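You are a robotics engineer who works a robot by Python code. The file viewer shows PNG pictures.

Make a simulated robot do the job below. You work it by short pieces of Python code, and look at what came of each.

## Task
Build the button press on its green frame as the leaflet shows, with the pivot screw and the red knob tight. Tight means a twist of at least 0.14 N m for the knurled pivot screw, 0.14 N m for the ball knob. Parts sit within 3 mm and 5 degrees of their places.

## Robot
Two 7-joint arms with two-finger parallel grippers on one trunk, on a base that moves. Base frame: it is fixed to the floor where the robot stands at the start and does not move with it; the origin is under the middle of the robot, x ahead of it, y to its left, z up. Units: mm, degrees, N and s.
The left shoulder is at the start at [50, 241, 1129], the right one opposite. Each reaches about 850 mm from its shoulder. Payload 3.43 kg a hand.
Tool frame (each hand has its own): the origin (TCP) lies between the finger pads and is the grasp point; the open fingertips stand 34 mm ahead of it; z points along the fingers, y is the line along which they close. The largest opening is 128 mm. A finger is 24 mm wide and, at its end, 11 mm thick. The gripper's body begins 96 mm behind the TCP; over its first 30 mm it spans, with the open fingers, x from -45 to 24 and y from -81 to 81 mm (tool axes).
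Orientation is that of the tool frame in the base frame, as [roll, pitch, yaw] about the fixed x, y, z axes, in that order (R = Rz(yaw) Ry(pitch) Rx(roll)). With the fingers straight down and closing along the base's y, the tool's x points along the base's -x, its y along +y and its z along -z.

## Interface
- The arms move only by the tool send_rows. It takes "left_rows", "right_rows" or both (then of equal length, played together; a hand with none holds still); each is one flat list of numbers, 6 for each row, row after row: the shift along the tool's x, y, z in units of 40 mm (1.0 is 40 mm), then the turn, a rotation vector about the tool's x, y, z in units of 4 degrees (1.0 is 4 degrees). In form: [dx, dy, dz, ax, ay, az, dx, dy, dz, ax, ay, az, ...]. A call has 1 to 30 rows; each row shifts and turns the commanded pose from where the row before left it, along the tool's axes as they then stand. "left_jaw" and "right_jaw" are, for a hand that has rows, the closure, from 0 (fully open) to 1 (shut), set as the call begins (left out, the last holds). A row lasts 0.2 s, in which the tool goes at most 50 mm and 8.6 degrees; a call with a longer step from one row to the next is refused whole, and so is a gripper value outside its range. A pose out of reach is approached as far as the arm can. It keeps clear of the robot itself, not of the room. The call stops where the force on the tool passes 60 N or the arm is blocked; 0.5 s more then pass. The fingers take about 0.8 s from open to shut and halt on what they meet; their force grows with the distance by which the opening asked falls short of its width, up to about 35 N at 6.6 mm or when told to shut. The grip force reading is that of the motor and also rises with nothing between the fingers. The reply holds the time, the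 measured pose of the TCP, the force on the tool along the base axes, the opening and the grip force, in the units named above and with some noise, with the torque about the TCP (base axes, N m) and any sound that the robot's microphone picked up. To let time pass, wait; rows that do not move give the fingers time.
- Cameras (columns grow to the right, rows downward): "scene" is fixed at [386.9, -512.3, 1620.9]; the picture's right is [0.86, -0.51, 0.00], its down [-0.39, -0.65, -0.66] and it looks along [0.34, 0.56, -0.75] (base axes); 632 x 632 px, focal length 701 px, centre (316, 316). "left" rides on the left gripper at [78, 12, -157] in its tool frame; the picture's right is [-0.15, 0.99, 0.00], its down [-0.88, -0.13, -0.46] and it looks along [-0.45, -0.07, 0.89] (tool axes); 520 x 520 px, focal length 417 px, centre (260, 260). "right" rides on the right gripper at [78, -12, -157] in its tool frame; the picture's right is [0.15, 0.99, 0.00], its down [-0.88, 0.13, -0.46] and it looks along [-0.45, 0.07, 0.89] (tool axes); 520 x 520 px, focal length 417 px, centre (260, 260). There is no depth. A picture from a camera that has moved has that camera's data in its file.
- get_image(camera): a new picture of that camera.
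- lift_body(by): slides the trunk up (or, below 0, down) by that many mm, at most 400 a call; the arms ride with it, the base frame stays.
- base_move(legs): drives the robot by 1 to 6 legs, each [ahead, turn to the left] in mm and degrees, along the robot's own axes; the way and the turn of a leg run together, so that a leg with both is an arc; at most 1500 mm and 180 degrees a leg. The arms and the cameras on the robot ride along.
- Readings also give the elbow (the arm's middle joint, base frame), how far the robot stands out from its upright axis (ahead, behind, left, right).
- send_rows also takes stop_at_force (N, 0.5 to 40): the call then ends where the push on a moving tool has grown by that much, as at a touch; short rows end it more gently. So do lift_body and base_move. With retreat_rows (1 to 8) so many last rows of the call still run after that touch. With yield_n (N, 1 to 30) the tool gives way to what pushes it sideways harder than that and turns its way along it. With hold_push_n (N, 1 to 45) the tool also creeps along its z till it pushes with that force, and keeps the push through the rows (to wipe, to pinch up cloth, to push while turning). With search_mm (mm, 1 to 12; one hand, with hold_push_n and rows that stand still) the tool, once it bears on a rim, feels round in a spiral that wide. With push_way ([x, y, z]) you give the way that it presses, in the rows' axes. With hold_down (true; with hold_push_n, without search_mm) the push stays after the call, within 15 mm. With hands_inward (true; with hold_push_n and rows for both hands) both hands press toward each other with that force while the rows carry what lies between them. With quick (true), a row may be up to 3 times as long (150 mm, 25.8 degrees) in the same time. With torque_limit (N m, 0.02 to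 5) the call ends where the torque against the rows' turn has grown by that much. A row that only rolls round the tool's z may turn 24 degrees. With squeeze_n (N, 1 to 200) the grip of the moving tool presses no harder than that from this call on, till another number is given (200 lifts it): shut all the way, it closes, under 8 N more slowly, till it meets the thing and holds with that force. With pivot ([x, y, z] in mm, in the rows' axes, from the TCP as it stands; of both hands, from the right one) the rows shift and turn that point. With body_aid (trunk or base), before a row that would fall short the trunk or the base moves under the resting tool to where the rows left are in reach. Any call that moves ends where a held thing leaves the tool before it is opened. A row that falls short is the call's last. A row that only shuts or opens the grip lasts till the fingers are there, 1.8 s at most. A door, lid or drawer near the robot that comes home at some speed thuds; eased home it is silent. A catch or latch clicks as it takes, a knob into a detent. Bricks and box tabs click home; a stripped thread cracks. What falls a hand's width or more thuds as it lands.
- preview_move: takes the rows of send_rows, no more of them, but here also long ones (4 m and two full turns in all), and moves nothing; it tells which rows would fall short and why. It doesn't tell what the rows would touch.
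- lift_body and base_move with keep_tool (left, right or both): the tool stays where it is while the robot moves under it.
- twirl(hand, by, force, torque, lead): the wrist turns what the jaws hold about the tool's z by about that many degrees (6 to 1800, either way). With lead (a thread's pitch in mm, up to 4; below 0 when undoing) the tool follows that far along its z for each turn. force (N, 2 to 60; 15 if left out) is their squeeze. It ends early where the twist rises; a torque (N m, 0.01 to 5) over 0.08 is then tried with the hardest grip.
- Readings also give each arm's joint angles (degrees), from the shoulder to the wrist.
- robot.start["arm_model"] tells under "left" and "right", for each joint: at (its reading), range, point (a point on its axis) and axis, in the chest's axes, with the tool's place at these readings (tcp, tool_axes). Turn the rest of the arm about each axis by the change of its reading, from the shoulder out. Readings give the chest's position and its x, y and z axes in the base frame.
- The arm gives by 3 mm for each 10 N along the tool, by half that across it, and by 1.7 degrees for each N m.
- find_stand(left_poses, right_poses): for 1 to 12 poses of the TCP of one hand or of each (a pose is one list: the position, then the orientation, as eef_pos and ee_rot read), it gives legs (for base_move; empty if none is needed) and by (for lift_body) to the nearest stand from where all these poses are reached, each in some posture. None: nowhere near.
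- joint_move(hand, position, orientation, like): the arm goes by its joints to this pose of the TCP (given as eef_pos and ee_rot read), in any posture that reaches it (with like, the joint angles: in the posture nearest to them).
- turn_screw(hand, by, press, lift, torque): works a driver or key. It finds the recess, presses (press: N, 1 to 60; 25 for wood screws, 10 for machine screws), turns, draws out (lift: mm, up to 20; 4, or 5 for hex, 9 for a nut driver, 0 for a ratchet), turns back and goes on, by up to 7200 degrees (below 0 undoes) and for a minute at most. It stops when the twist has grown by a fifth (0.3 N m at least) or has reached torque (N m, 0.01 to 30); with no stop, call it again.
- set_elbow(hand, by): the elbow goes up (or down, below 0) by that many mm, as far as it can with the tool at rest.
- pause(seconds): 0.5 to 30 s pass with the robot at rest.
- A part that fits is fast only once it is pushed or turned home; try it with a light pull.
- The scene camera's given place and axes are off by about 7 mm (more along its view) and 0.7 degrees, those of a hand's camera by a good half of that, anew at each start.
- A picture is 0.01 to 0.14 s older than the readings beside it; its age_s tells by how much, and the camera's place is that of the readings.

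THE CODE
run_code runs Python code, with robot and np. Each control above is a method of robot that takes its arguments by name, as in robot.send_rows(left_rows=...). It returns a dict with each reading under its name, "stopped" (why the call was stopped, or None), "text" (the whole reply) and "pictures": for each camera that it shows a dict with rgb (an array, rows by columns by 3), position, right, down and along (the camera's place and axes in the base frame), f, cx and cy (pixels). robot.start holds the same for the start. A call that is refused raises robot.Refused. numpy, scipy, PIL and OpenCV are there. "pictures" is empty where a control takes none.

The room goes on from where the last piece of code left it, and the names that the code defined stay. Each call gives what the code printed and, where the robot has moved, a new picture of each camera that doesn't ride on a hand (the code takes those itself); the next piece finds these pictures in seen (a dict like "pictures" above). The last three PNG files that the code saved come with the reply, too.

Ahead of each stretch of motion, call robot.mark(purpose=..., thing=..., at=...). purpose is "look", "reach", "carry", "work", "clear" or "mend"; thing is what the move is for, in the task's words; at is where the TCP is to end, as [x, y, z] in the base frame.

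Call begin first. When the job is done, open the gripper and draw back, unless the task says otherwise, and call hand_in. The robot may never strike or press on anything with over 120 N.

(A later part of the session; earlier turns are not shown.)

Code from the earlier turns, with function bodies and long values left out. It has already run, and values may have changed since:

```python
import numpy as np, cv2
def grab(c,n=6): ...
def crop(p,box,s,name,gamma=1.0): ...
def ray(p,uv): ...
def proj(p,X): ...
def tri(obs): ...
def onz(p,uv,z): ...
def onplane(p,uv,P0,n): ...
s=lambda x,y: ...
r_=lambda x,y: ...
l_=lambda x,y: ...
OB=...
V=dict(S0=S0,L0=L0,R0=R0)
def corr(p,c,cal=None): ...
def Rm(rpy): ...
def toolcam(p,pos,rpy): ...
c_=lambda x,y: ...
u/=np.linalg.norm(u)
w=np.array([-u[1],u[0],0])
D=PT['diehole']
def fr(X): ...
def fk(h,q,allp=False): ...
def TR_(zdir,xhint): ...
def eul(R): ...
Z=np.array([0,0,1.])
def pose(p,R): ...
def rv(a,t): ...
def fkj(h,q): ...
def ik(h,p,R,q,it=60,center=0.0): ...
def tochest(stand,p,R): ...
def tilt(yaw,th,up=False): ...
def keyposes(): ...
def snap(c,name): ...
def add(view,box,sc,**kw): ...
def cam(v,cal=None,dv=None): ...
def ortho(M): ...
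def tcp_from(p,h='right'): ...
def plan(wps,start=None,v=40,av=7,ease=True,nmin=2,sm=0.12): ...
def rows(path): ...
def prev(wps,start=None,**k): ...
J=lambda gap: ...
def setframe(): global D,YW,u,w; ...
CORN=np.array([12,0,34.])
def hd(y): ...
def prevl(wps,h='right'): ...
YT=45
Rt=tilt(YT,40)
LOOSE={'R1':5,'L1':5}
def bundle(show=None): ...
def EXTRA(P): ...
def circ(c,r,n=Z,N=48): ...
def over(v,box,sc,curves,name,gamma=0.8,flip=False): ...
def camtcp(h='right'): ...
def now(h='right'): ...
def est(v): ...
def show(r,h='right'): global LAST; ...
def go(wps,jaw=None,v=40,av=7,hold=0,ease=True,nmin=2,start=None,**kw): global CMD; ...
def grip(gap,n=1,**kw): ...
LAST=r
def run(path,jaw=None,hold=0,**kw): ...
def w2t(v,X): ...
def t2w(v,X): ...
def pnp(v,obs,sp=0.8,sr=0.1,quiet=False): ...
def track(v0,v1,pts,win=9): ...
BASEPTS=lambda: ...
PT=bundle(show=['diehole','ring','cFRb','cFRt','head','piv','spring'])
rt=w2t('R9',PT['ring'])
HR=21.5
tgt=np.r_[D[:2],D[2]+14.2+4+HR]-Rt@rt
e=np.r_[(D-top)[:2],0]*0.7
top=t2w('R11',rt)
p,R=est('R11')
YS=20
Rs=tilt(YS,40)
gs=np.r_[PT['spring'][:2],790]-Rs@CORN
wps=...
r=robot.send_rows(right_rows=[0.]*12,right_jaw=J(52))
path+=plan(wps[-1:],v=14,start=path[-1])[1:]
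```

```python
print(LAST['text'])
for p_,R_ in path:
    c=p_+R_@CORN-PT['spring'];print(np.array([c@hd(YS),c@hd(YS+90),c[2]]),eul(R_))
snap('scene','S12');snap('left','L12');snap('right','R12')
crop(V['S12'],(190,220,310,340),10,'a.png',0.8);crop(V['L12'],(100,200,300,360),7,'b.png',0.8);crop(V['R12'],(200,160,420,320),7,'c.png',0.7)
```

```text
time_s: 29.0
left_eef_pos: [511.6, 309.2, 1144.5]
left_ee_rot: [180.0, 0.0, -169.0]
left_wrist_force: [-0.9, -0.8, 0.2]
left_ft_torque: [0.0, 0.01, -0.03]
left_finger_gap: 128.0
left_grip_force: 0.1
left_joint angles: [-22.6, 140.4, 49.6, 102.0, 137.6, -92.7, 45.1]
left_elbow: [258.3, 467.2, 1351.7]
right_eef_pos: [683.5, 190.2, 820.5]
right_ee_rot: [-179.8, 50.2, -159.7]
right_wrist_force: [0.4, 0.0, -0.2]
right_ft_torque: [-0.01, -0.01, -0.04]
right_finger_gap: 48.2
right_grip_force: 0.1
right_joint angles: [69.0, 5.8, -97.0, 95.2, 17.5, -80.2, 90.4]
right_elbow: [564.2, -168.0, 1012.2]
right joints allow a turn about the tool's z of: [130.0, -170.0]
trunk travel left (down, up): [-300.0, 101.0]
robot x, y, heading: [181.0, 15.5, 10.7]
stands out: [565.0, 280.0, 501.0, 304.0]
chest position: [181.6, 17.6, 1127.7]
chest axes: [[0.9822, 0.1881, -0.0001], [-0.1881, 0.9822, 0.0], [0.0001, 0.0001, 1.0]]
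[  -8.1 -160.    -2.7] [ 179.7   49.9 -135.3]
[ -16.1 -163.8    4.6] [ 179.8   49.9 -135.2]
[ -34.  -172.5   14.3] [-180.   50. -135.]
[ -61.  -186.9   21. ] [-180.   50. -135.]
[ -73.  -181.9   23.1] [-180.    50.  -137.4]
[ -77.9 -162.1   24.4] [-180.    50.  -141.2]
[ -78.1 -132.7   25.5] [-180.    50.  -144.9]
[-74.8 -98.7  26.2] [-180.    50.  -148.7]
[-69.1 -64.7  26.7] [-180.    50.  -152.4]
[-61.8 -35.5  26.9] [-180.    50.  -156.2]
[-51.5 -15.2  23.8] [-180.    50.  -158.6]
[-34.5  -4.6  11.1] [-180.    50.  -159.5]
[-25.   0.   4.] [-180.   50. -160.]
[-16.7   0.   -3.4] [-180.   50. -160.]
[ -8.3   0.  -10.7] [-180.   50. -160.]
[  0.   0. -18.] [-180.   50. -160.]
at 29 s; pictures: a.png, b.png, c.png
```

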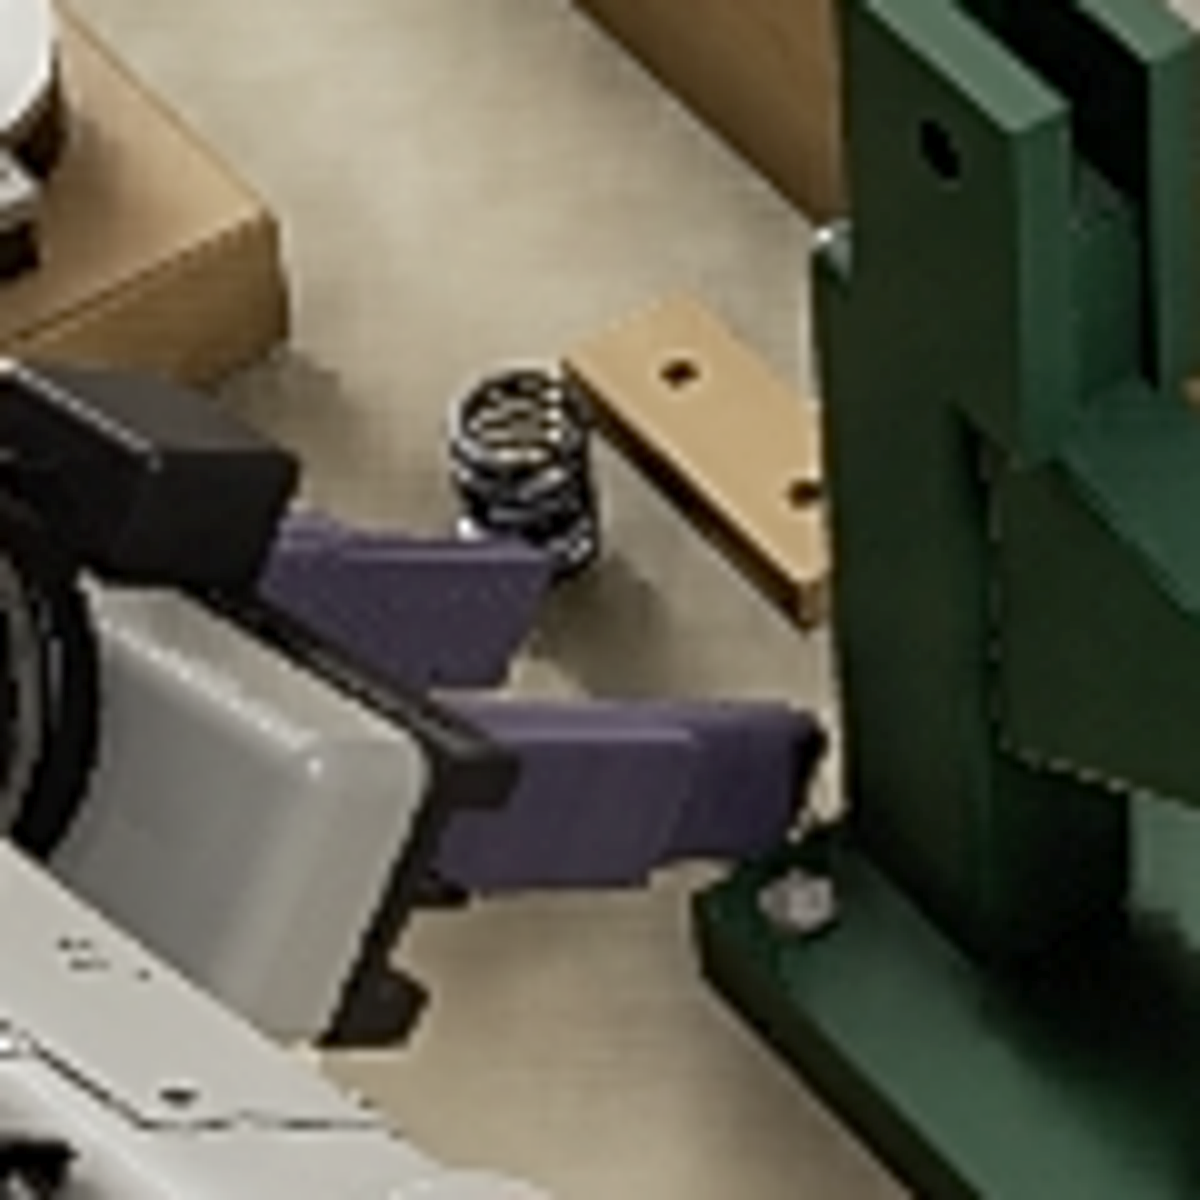

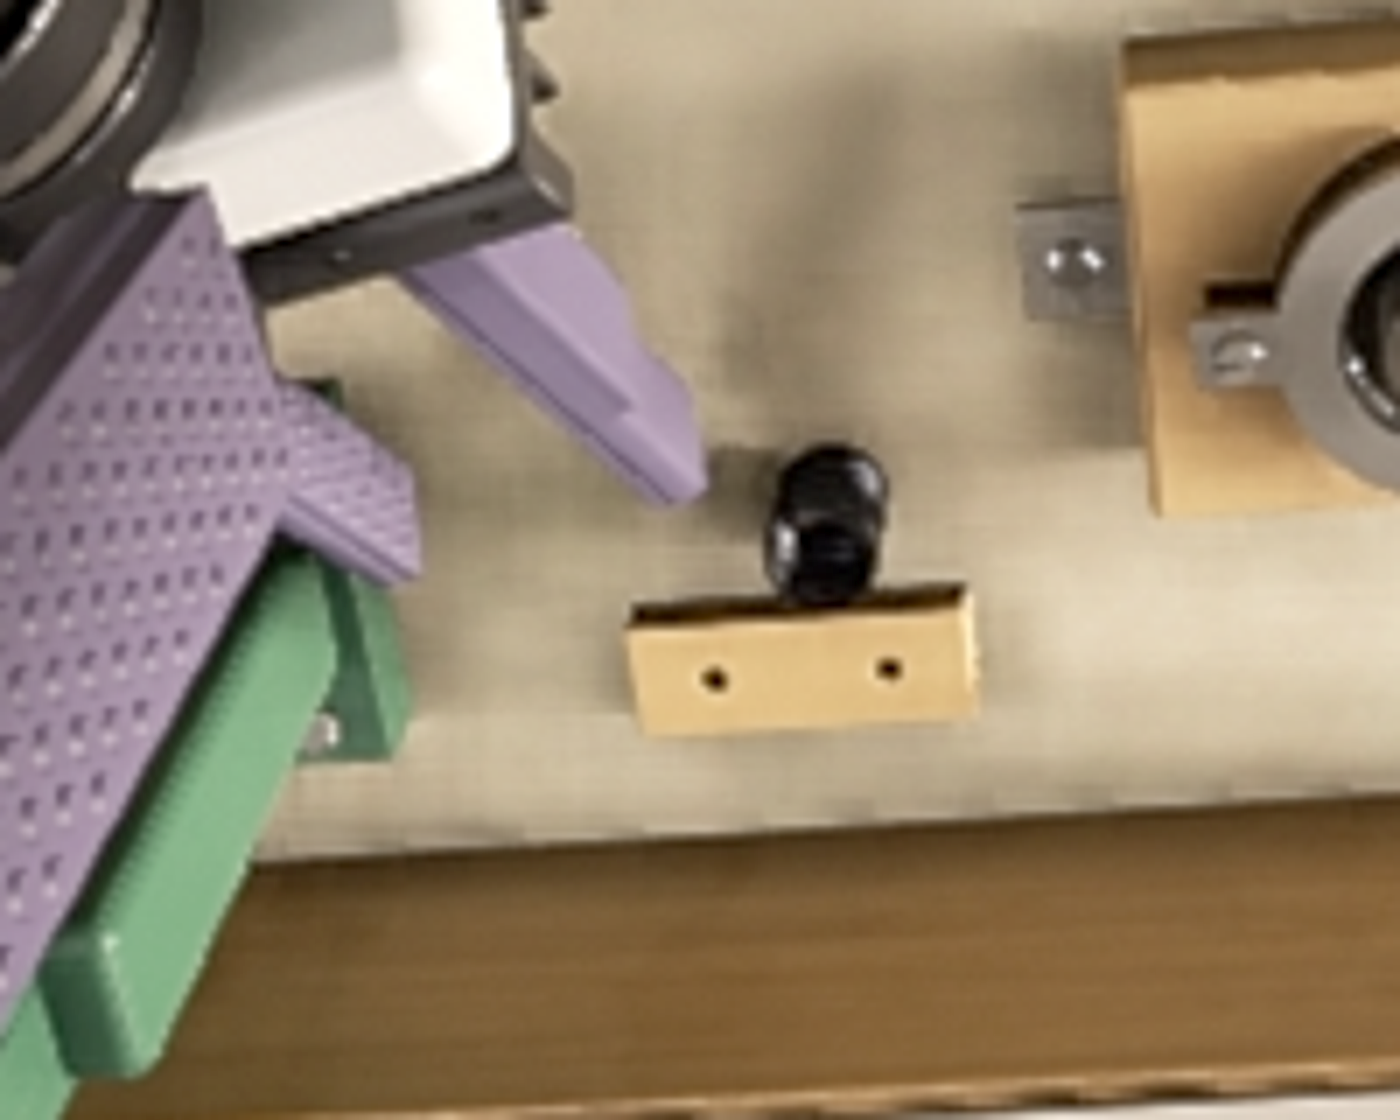

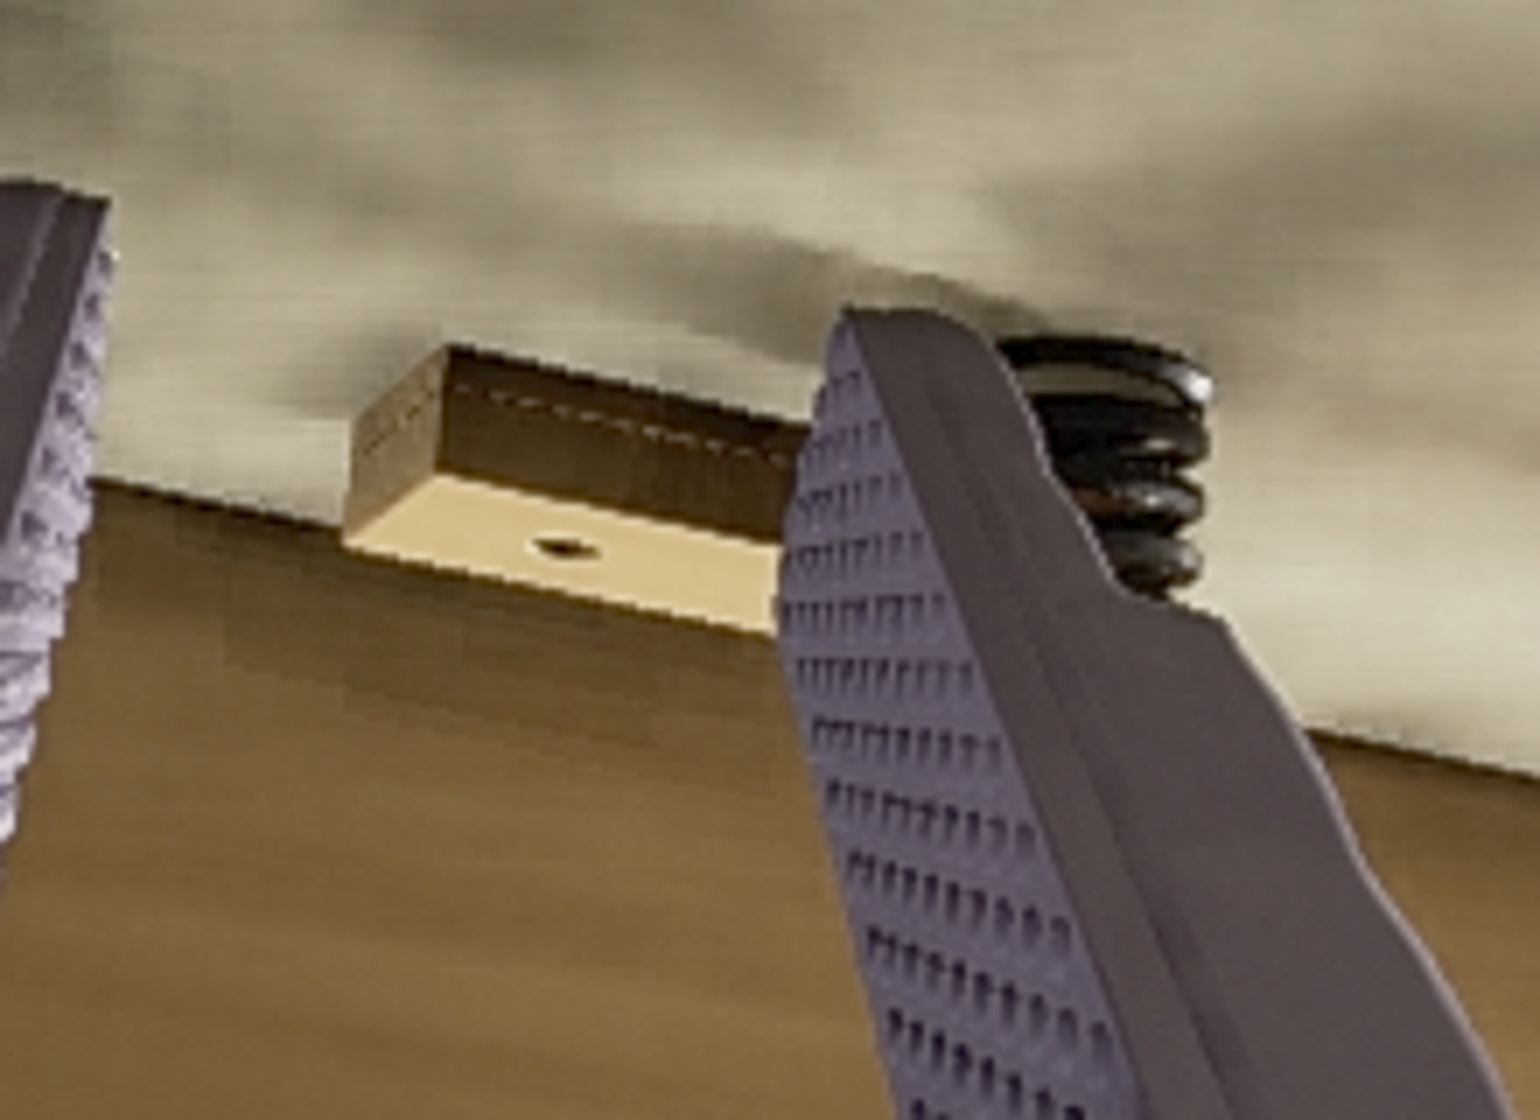

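```python
add('R12',(60,30),4,cFLt=(525,627),cFLb=(548,460),boltFL=(366,668),bh2=(883,833))
add('L12',(100,200),7,bh1=(890,668),bh2=(715,679),spring2=(822,557))
add('S12',(190,220),10,bh1=(679,372),bh2=(803,492),spring2=(520,427),boltFL=(798,899))
LOOSE['R12']=LOOSE['L12']=4
PT=bundle(show=['diehole','cFRb','cFLb','head','piv','spring','spring2','bh1','bh2']);setframe()
SP=onz(cam('L12'),OB['spring2']['L12'],808);print(SP,onz(cam('S12'),OB['spring2']['S12'],808),fr(SP))
over('R12',(280,180,400,290),12,[circ(SP,12.5),circ(np.r_[SP[:2],781.3],12.5)],'a.png')
print(est('R12'))
```

```text
scene [1.32, -0.09, 11.58, 0.12, 0.49, 0.4]
left [-0.85, -2.32, 1.12, -0.1, -0.32, 0.01]
right [-2.48, 1.77, 5.94, -0.31, 0.15, -0.2]
sd right [0.34, 0.65, 0.91, 0.09, 0.08, 0.07] tip [-0.3  0.2 -0.9] cost 175.2 482 known [array([1. , 0.1]), array([-0.4, -0.9])]
R7 [-0.29, 0.18, -0.04, -0.03, 0.03, -0.0]
R8 [-0.24, -0.03, 0.25, 0.06, -0.05, -0.01]
R12 [0.12, 0.83, -0.18, -0.07, 0.07, 0.02]
L12 [0.02, -0.2, 0.01, 0.05, 0.0, 0.01]
diehole [749.   43.2 799.1] sd [0.7 0.6 0.8] e [0.3 0.3 0.2 0.1 0.3]
cFRb [714.6  -0.3 779.7] sd [0.6 0.6 0.8] e [0.7 0.9 0.9 0.2 0.7 0.4]
cFLb [696.2 156.9 779.8] sd [0.7 0.6 0.8] e [1.2 0.5 0.8 0.1 0.1]
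spring [701.9 196.3 808. ] sd [0.7 0.6 0.8] e [0.3 0.4 0.2 0.1 1.2 1.1 0.5 0.2]
bh1 [752.8 267.8 791.4] sd [0.7 0.7 0.8] e [0.1 0.1 0.2 0.1 0.1 0.5 0.1 0.1 0. ]
bh2 [756.6 231.9 791.7] sd [0.8 0.7 0.8] e [ 0.4  0.1  0.3  0.1  0.1 20.1  0.3  0.1  0.1]
head [749.   43.2 918.7] sd [0.7 0.6 1.2] e [0.3 0.3]
piv [724.1 117.5 971.4] sd [1.1 0.9 1.6] e [0.1 0.2]
spring2 [717.8 255.6 806.8] sd [0.9 0.8 1.2] e [0.1 0.1]
[717.2 255.7 808. ] [717.2 254.4 808. ] [-214.8   -7.1  808. ]
(array([684.8, 189.2, 820.7]), array([[-0.6, -0.3,  0.7],
       [-0.2,  0.9,  0.3],
       [-0.8,  0. , -0.6]]))
at 29 s; pictures: a.png
```

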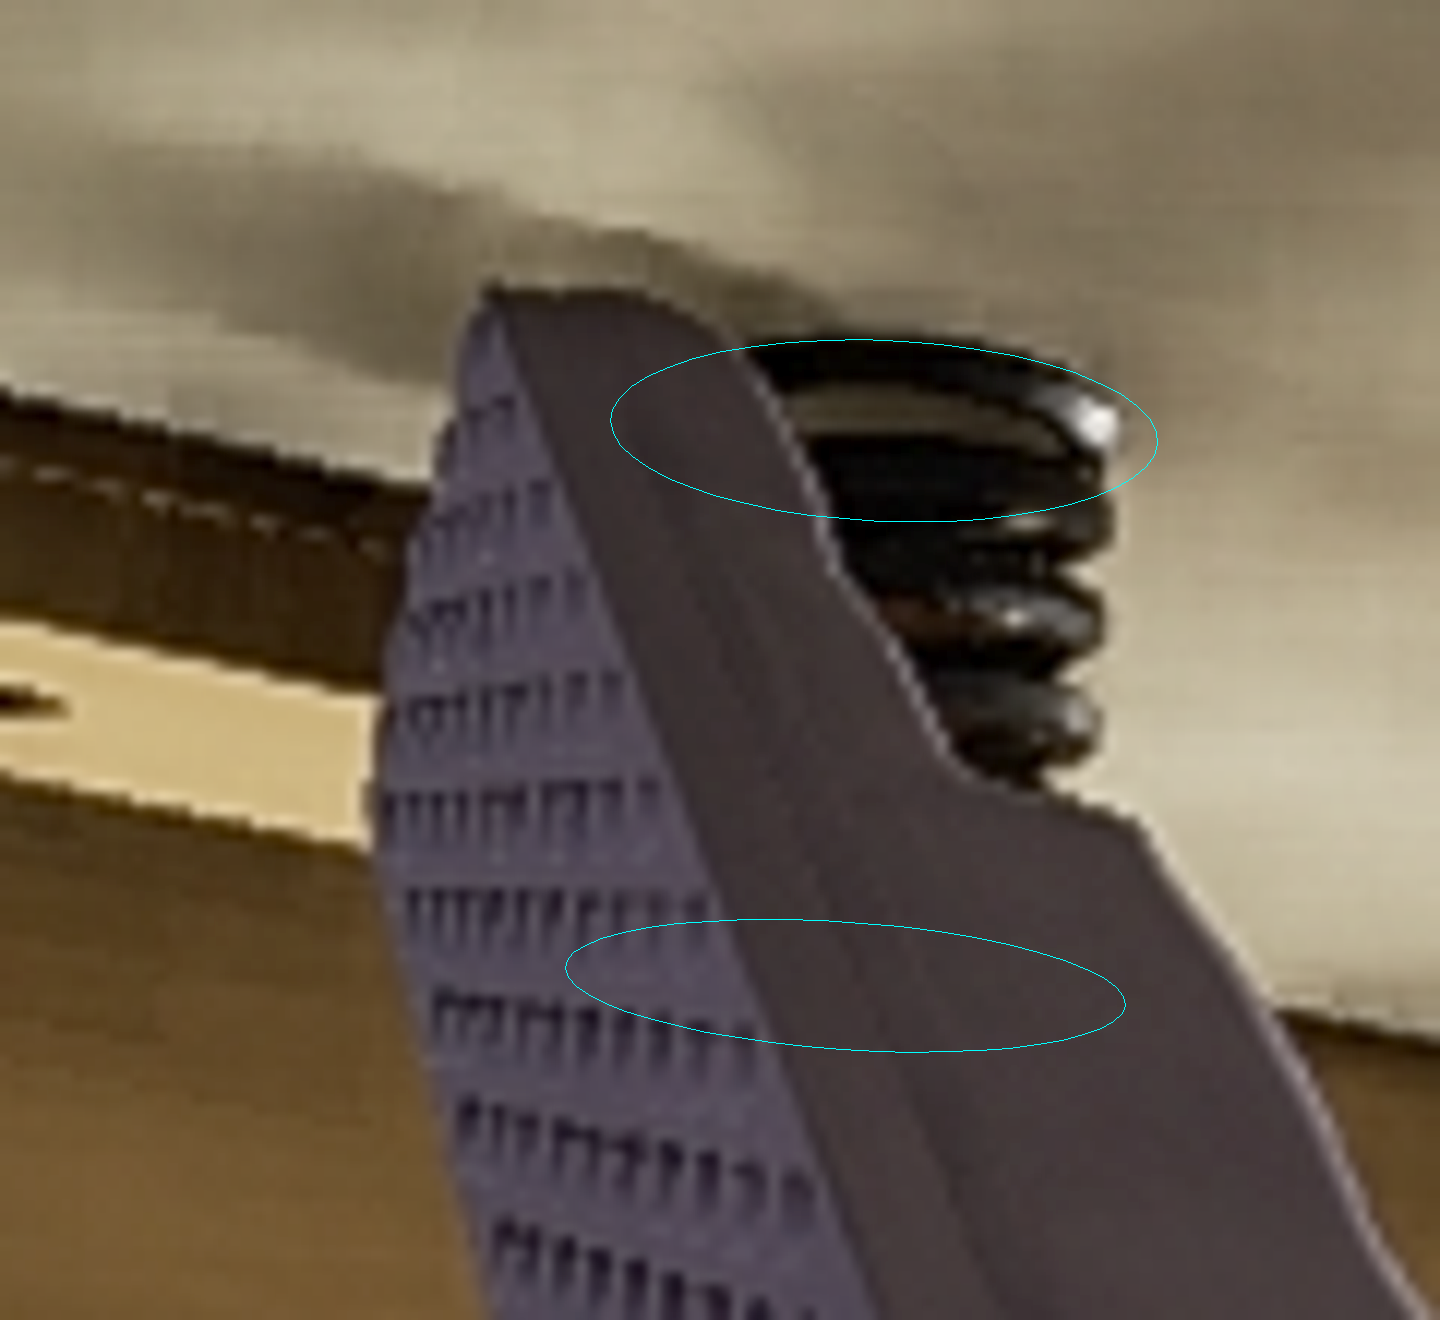

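```python
OB['bh1']['R5']=OB['bh2'].pop('R5')
SP=np.array([717.4,255.2,808])
p,R=est('R12')
gs=np.r_[SP[:2],790.5]-Rs@CORN
pre=gs-36*hd(YS)+Z*6
robot.mark(purpose='mend',thing='spring, which stood 6 cm from its first place',at=gs.tolist())
go([(p-7*hd(YS)+14*hd(YS+90)+Z*5,Rs),(pre,Rs)],v=14,start=(p,R))
snap('right','R13');snap('left','L13')
over('R13',(60,100,460,380),4,[circ(SP,11.7),circ(np.r_[SP[:2],781.3],11.7),PT['bh1'],PT['cFLb']]+BASEPTS(),'a.png',flip=False)
```

```text
aim [666.3 236.6 827.5] [-180.   50. -160.]
t 30.3 stop None | cam [666.1 236.3 827.3] [-179.8   50.2 -159.7] | read [665.  236.5 827.1] [-179.8   50.2 -159.7] 
  F [ 0.1  0.5 -1. ] T [-0.01, 0.01, -0.02] gap 48.2 grip 0.1 q [ 68.5  -3.3 -96.5  87.7  18.1 -81.9  90.4] elbow [ 549.6 -117.2 1012.9] chest [ 181.2   17.9 1130.8]
  > right joints allow a turn about the tool's z of: [120.0, -140.0]
at 30 s; pictures: scene, a.png
```

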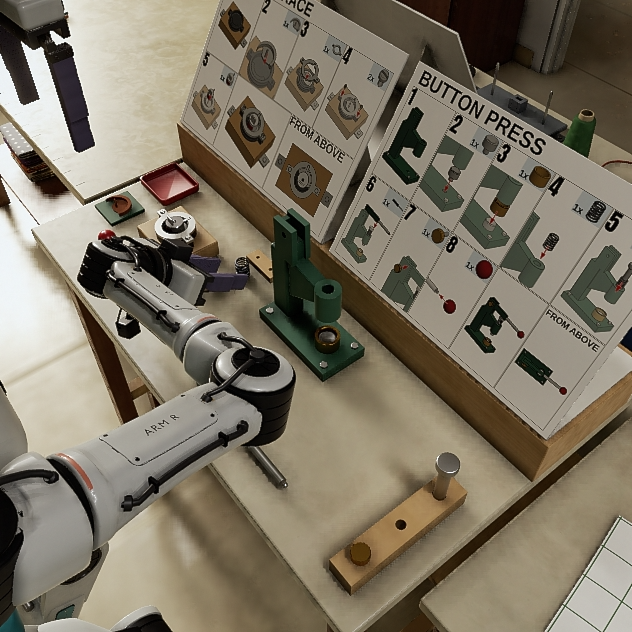

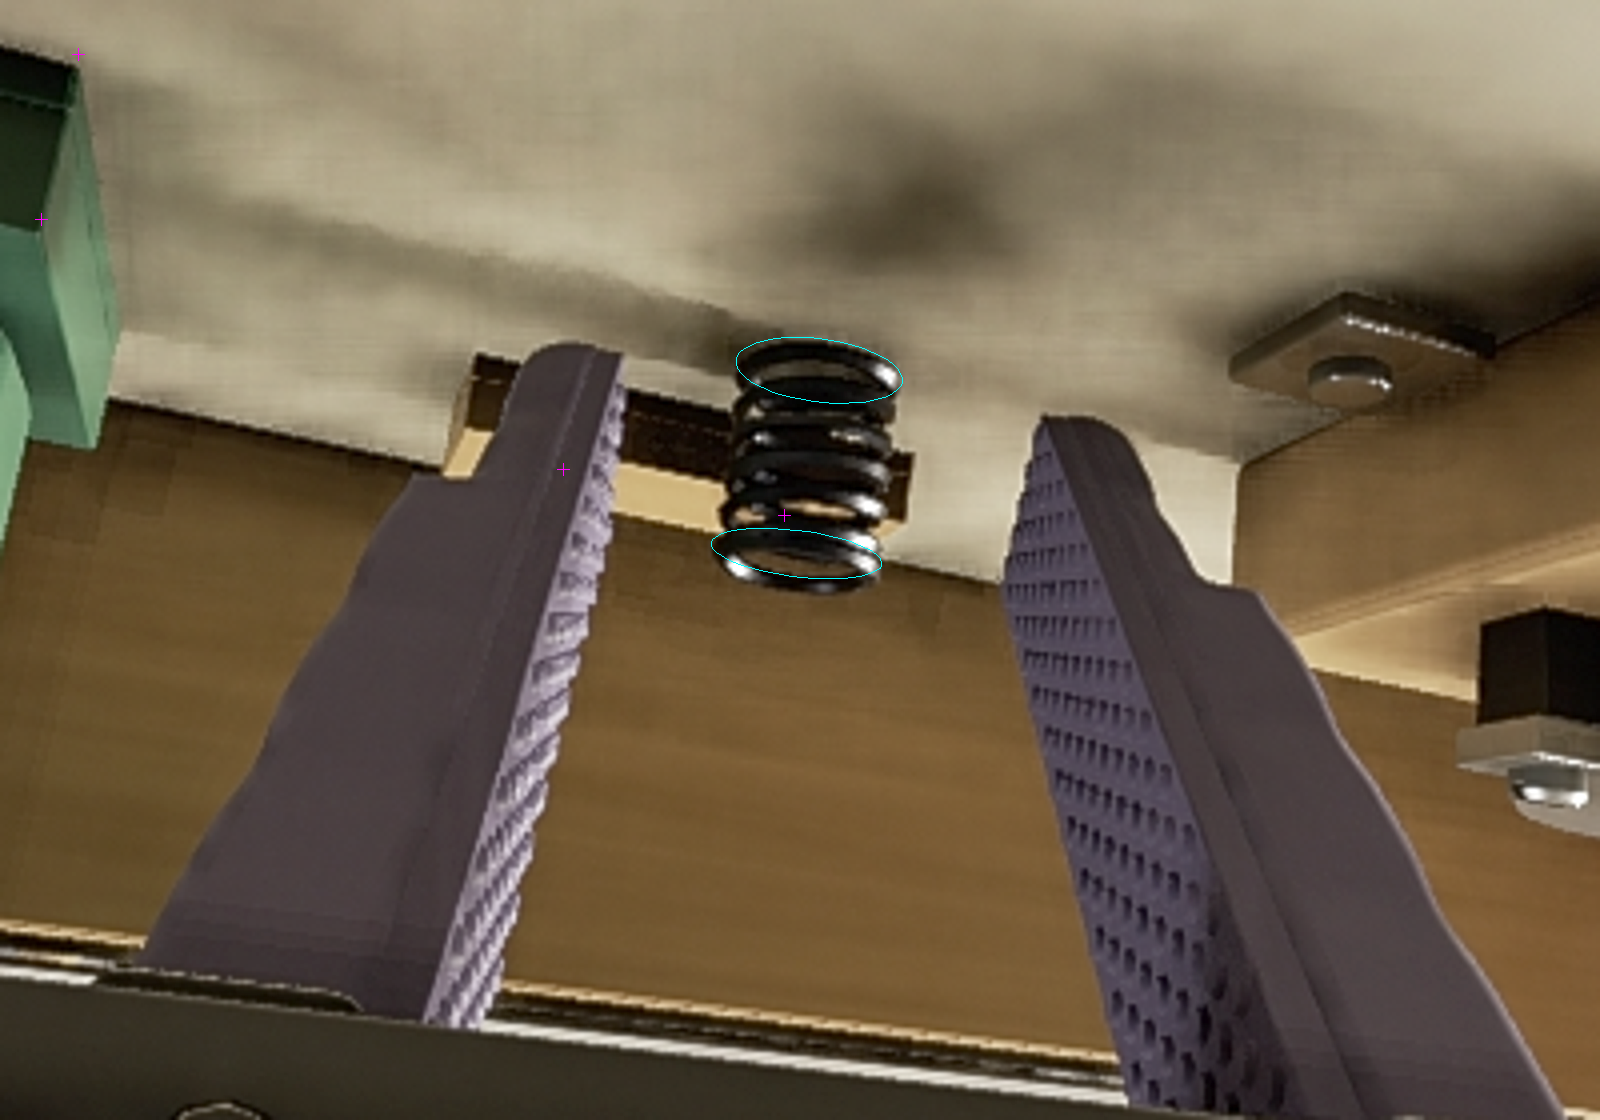

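```python
add('R13',(60,100),4,cFLt=(40,231),cFLb=(76,66),spring2=(798,562))
LOOSE['R13']=4
s0=pnp('R13',[(PT['cFLt'],OB['cFLt']['R13']),(PT['cFLb'],OB['cFLb']['R13']),(SP,OB['spring2']['R13'])])
robot.mark(purpose='reach',thing='spring',at=gs.tolist())
go([(gs,Rs)],v=13,start=s0)
snap('right','R14')
grip(0,n=4,squeeze_n=14)
snap('right','R15');snap('left','L15');snap('scene','S15')
over('R15',(100,100,420,320),5,[circ(SP,11.7),circ(np.r_[SP[:2],781.3],11.7),PT['bh1'],PT['cFLb']]+BASEPTS(),'a.png',flip=False)
crop(V['S15'],(190,220,310,340),10,'b.png',0.8);crop(V['L15'],(150,220,280,330),10,'c.png',0.8)
```

```text
R13 dv [0.02, -1.1, 0.31, 0.0, -0.03, 0.12] res [0.1 0.2 0.4] tcp [666.2 236.1 826.2] [-179.9   50.1 -159.9]
aim [700.2 248.9 821.5] [-180.   50. -160.]
t 31.3 stop None | cam [700.1 249.6 821.5] [-179.8   49.9 -159.9] | read [700.5 249.8 822.4] [-179.7   50.1 -159.9] 
  F [-0.3 -0.4  0.1] T [-0.01, -0.02, 0.0] gap 48.2 grip 0.1 q [ 68.6  -5.1 -95.   78.8  19.1 -75.8  86.7] elbow [ 545.4 -109.  1016.6] chest [ 181.4   18.  1130.8]
  > right joints allow a turn about the tool's z of: [120.0, -140.0]
t 33.8 stop None | cam [700.  249.7 821.5] [-179.9   49.9 -160. ] | read [700.5 249.9 822.4] [-179.7   50.1 -159.9] 
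  F [-0.6 -0.1  0. ] T [0.03, 0.01, 0.04] gap 23.1 grip 14.0 q [ 68.6  -5.1 -95.   78.8  19.1 -75.8  86.7] elbow [ 545.4 -109.  1016.6] chest [ 181.3   17.9 1130.8]
  > right joints allow a turn about the tool's z of: [120.0, -140.0]
at 34 s; pictures: scene, a.png, b.png, c.png
```

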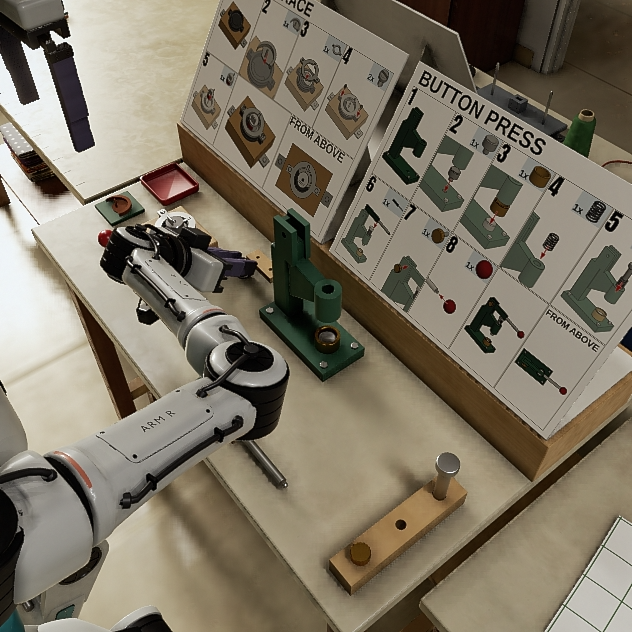

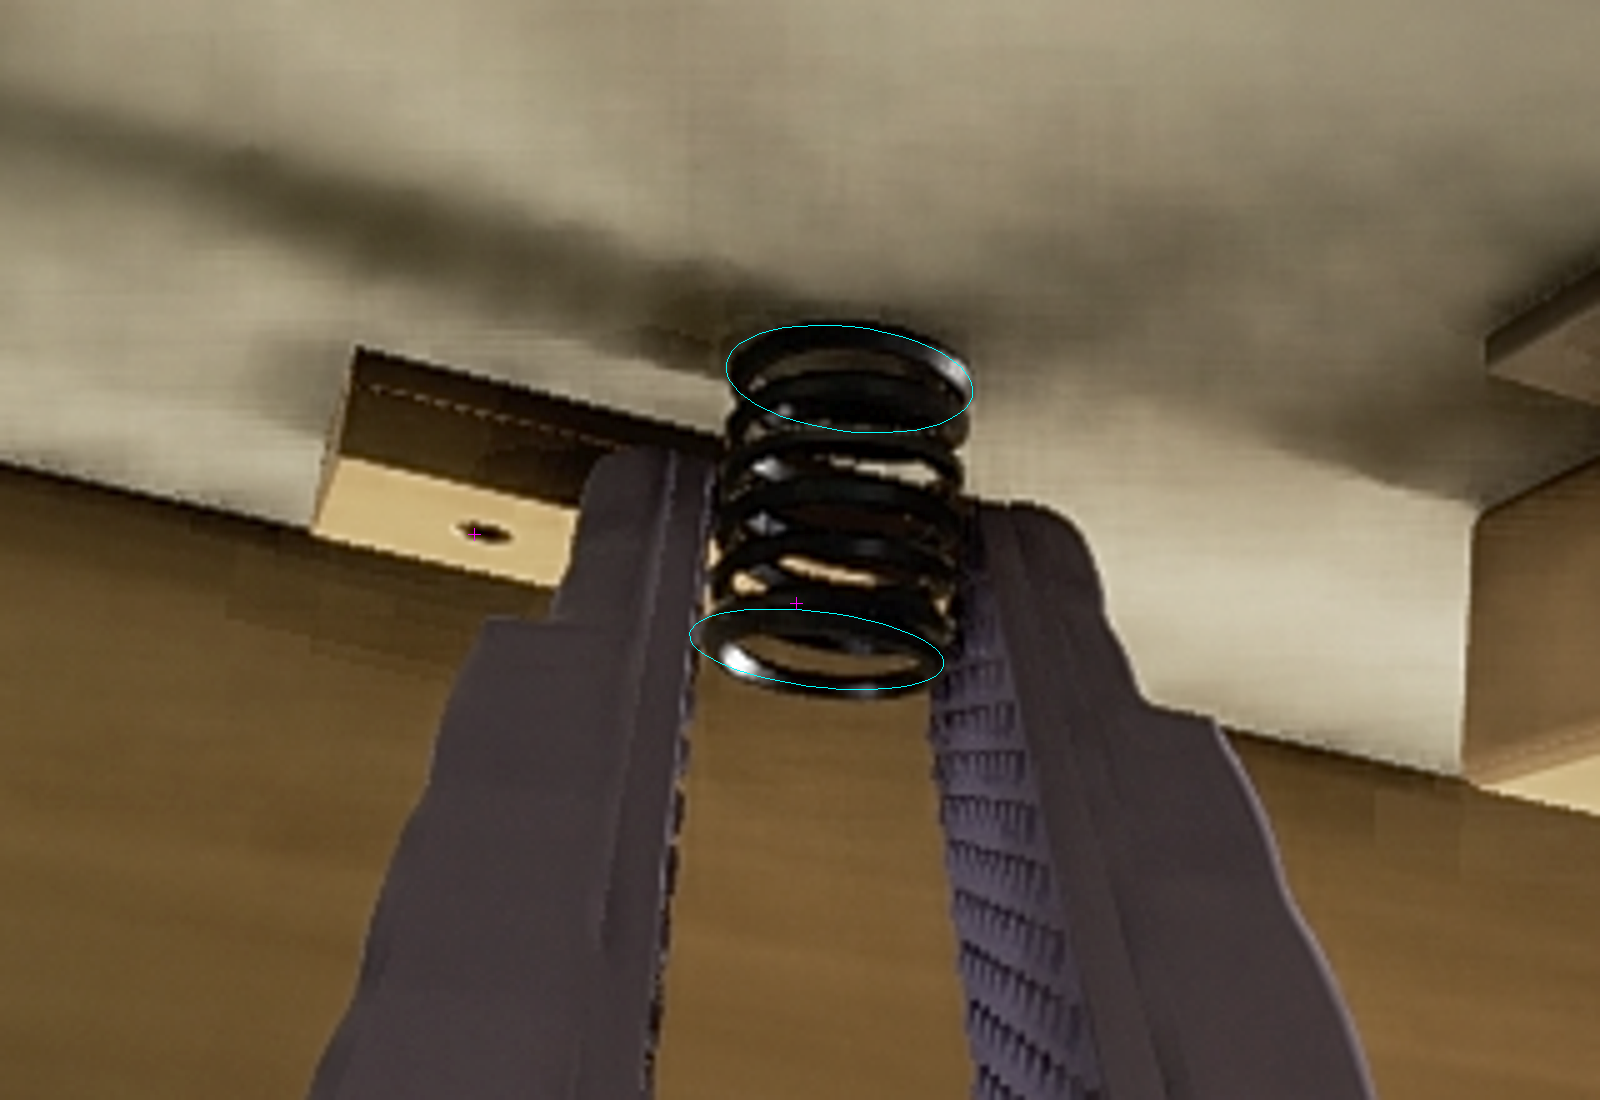

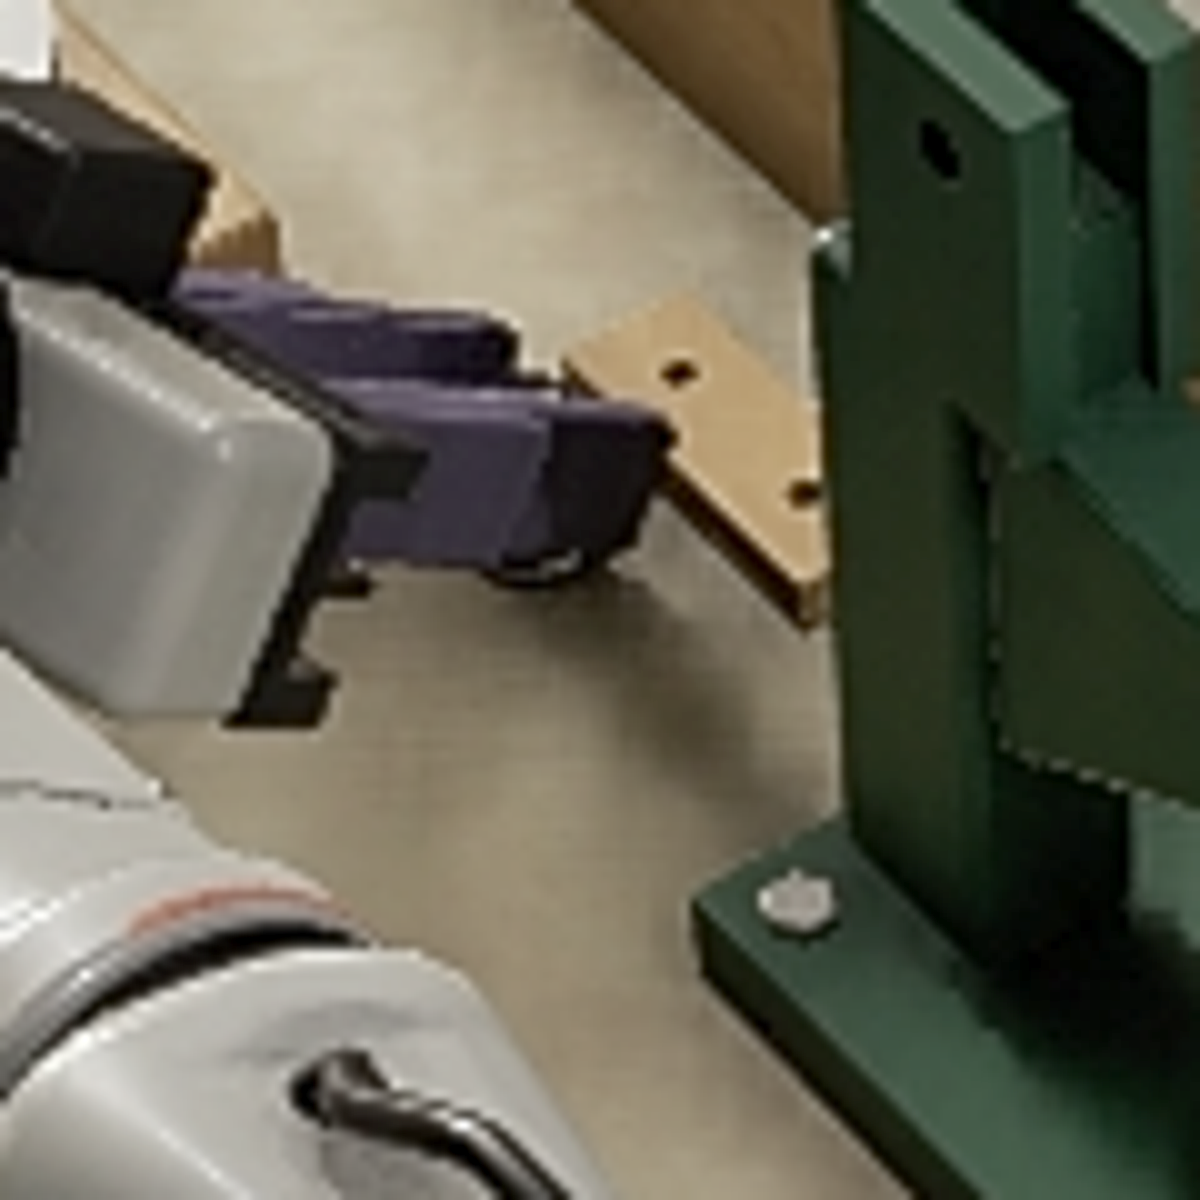

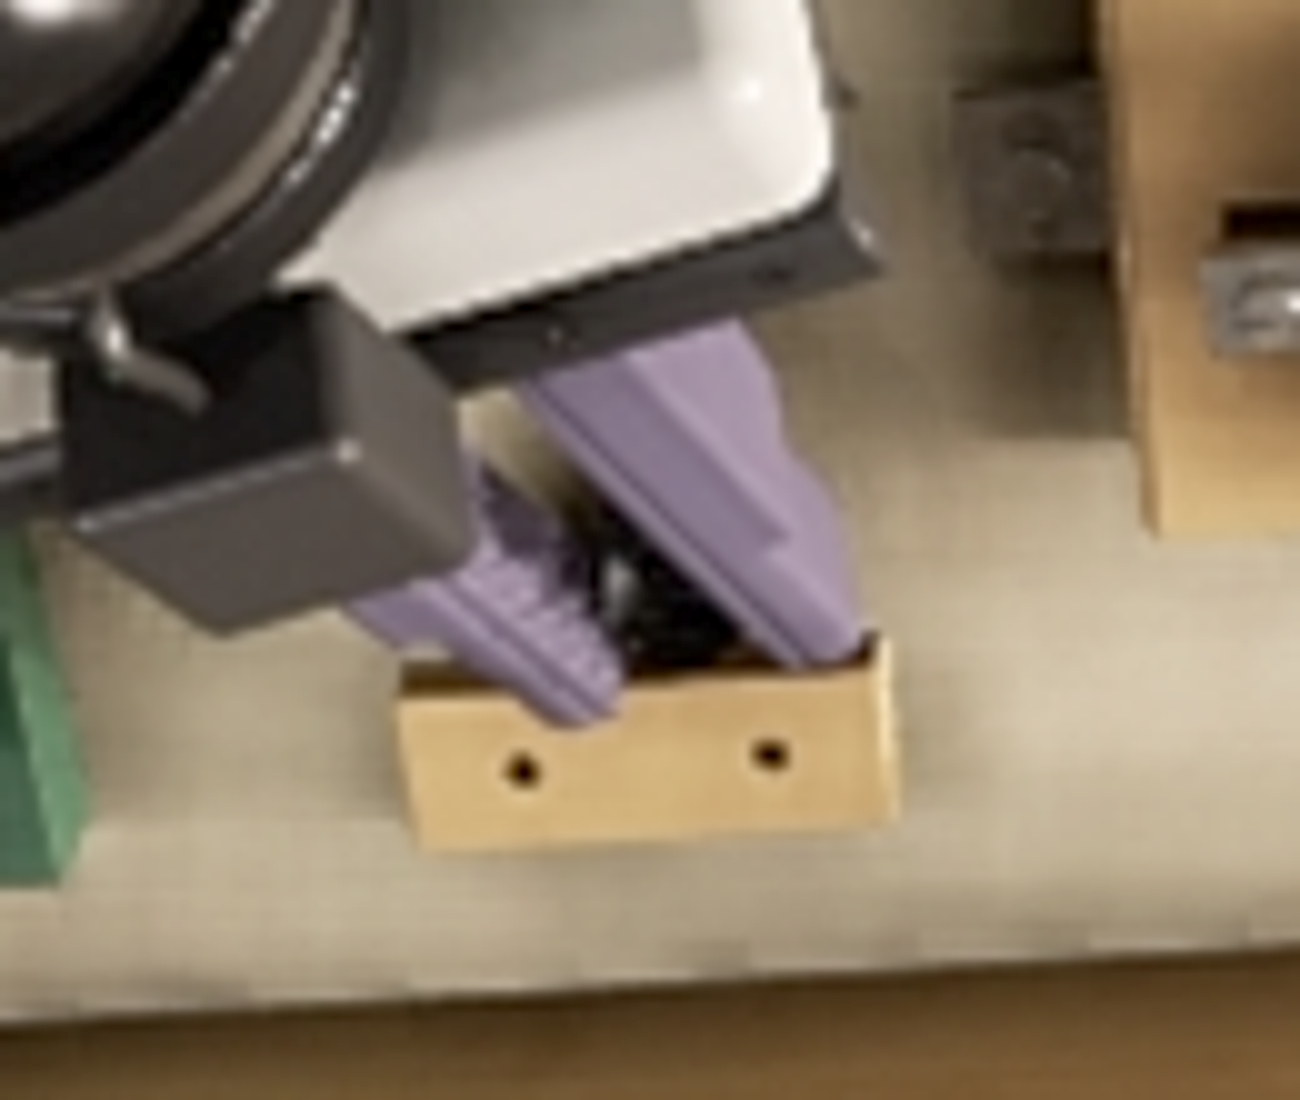

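```python
add('R15',(100,100),5,bh2=(484,533),blkA=(358,347),blkB=(342,457),blkC=(311,533))
add('R12',(200,160),7,blkA=(447,345),blkB=(439,473),blkC=(342,545))
add('R1',(185,205),8,blkA=(1186,567),blkB=(1193,598),blkC=(1160,706))
add('L12',(100,200),7,blkA=(634,607),blkB=(627,629),blkC=(643,737))
add('R15',(100,100),5,spring2=(820,655))
LOOSE['R15']=3
PT=bundle(show=['diehole','cFRb','head','spring2','blkA','blkB','blkC']);setframe()
ZT=PT['cFRb'][2]
sb=w2t('R15',np.r_[PT['spring2'][:2],ZT]);print(sb);sb[1]=0.2
p,R=est('R15');H=PT['head']
over('R15',(200,140,330,260),10,[circ(t2w('R15',sb)+Z*1.3,11.7),circ(t2w('R15',sb)+Z*28.7,11.7)],'b.png',flip=True)
tgt=H+Z*4.5-Rs@sb
def F3(a,b,z): return np.r_[(D+a*u+b*w)[:2],z]
wps=[(p+Z*25-8*w,Rs),(F3(-165,-62,860)-Rs@sb,Rs),(F3(-70,-70,915)-Rs@sb,Rs),(F3(-8,-32,932)-Rs@sb,Rs),(tgt,Rs)]
prevl(wps)
robot.mark(purpose='carry',thing='spring',at=(tgt-Z*4.5).tolist())
go(wps,v=28,start=(p,R),hold=1)
snap('right','R16');snap('scene','S16')
b=t2w('R16',sb);print(b)
over('R16',(130,20,510,340),4,[circ(b+Z*1.3,11.7),circ(H,18.5),circ(H,8.3)]+[PT[k] for k in ['piv','ch1','ch2','ch3','ch5','ch6']],'a.png',flip=False)
over('S16',(280,240,370,330),13,[circ(b+Z*1.3,11.7),circ(H,18.5)],'c.png')
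```

```text
scene [1.11, -0.06, 11.2, 0.13, 0.5, 0.38]
left [-1.03, -2.31, 0.84, -0.09, -0.27, -0.01]
right [-2.57, 1.71, 5.85, -0.32, 0.17, -0.22]
sd right [0.34, 0.62, 0.88, 0.08, 0.08, 0.07] tip [-0.3  0.3 -0.8] cost 109.6 528 known [array([1. , 0.1]), array([-0.4, -0.9])]
R12 [-0.0, 1.08, 0.0, 0.03, 0.18, -0.02]
L12 [0.0, -0.11, 0.11, 0.04, 0.02, 0.0]
R13 [0.12, -0.93, 0.32, 0.0, -0.03, 0.19]
R15 [-0.24, -0.05, -0.22, -0.01, -0.04, -0.06]
diehole [749.   43.3 799.1] sd [0.6 0.5 0.7] e [0.3 0.3 0.2 0.1 0.2]
cFRb [714.6  -0.2 779.7] sd [0.6 0.5 0.7] e [0.7 0.9 0.9 0.2 0.7 0.4]
head [749.   43.3 918.8] sd [0.7 0.6 1.1] e [0.3 0.3]
spring2 [717.5 255.4 808. ] sd [0.9 0.7 0.7] e [0.6 0.4 0.3 0.5]
blkA [747.2 214.3 779.3] sd [0.9 0.6 0.8] e [0.4 0.5 0.3 0.3]
blkB [746.6 214.6 790.9] sd [0.9 0.6 0.7] e [0.1 0.1 0.4 0.4]
blkC [771.5 217.1 791.3] sd [0.9 0.6 0.7] e [0.2 0.2 0.6 0.2]
[20.1 -0.1 41.2]
every row is in reach
aim [731.5  36.8 965.1] [-180.   50. -160.]
t 36.8 stop None | cam [730.9  36.7 966. ] [-179.8   50.  -159.8] | read [732.2  36.6 966.2] [-179.8   50.1 -159.9] 
  F [ 0.2  1.2 -0.4] T [0.03, 0.01, -0.01] gap 23.1 grip 13.8 q [ 79.7  35.9 -81.  119.9  36.1 -82.1  74.2] elbow [ 559.2 -323.6 1088.1] chest [ 182.3   17.4 1128.7]
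  > right joints allow a turn about the tool's z of: [170.0, -300.0]
[748.4  43.2 924.2]
at 37 s; pictures: scene, b.png, a.png, c.png
```

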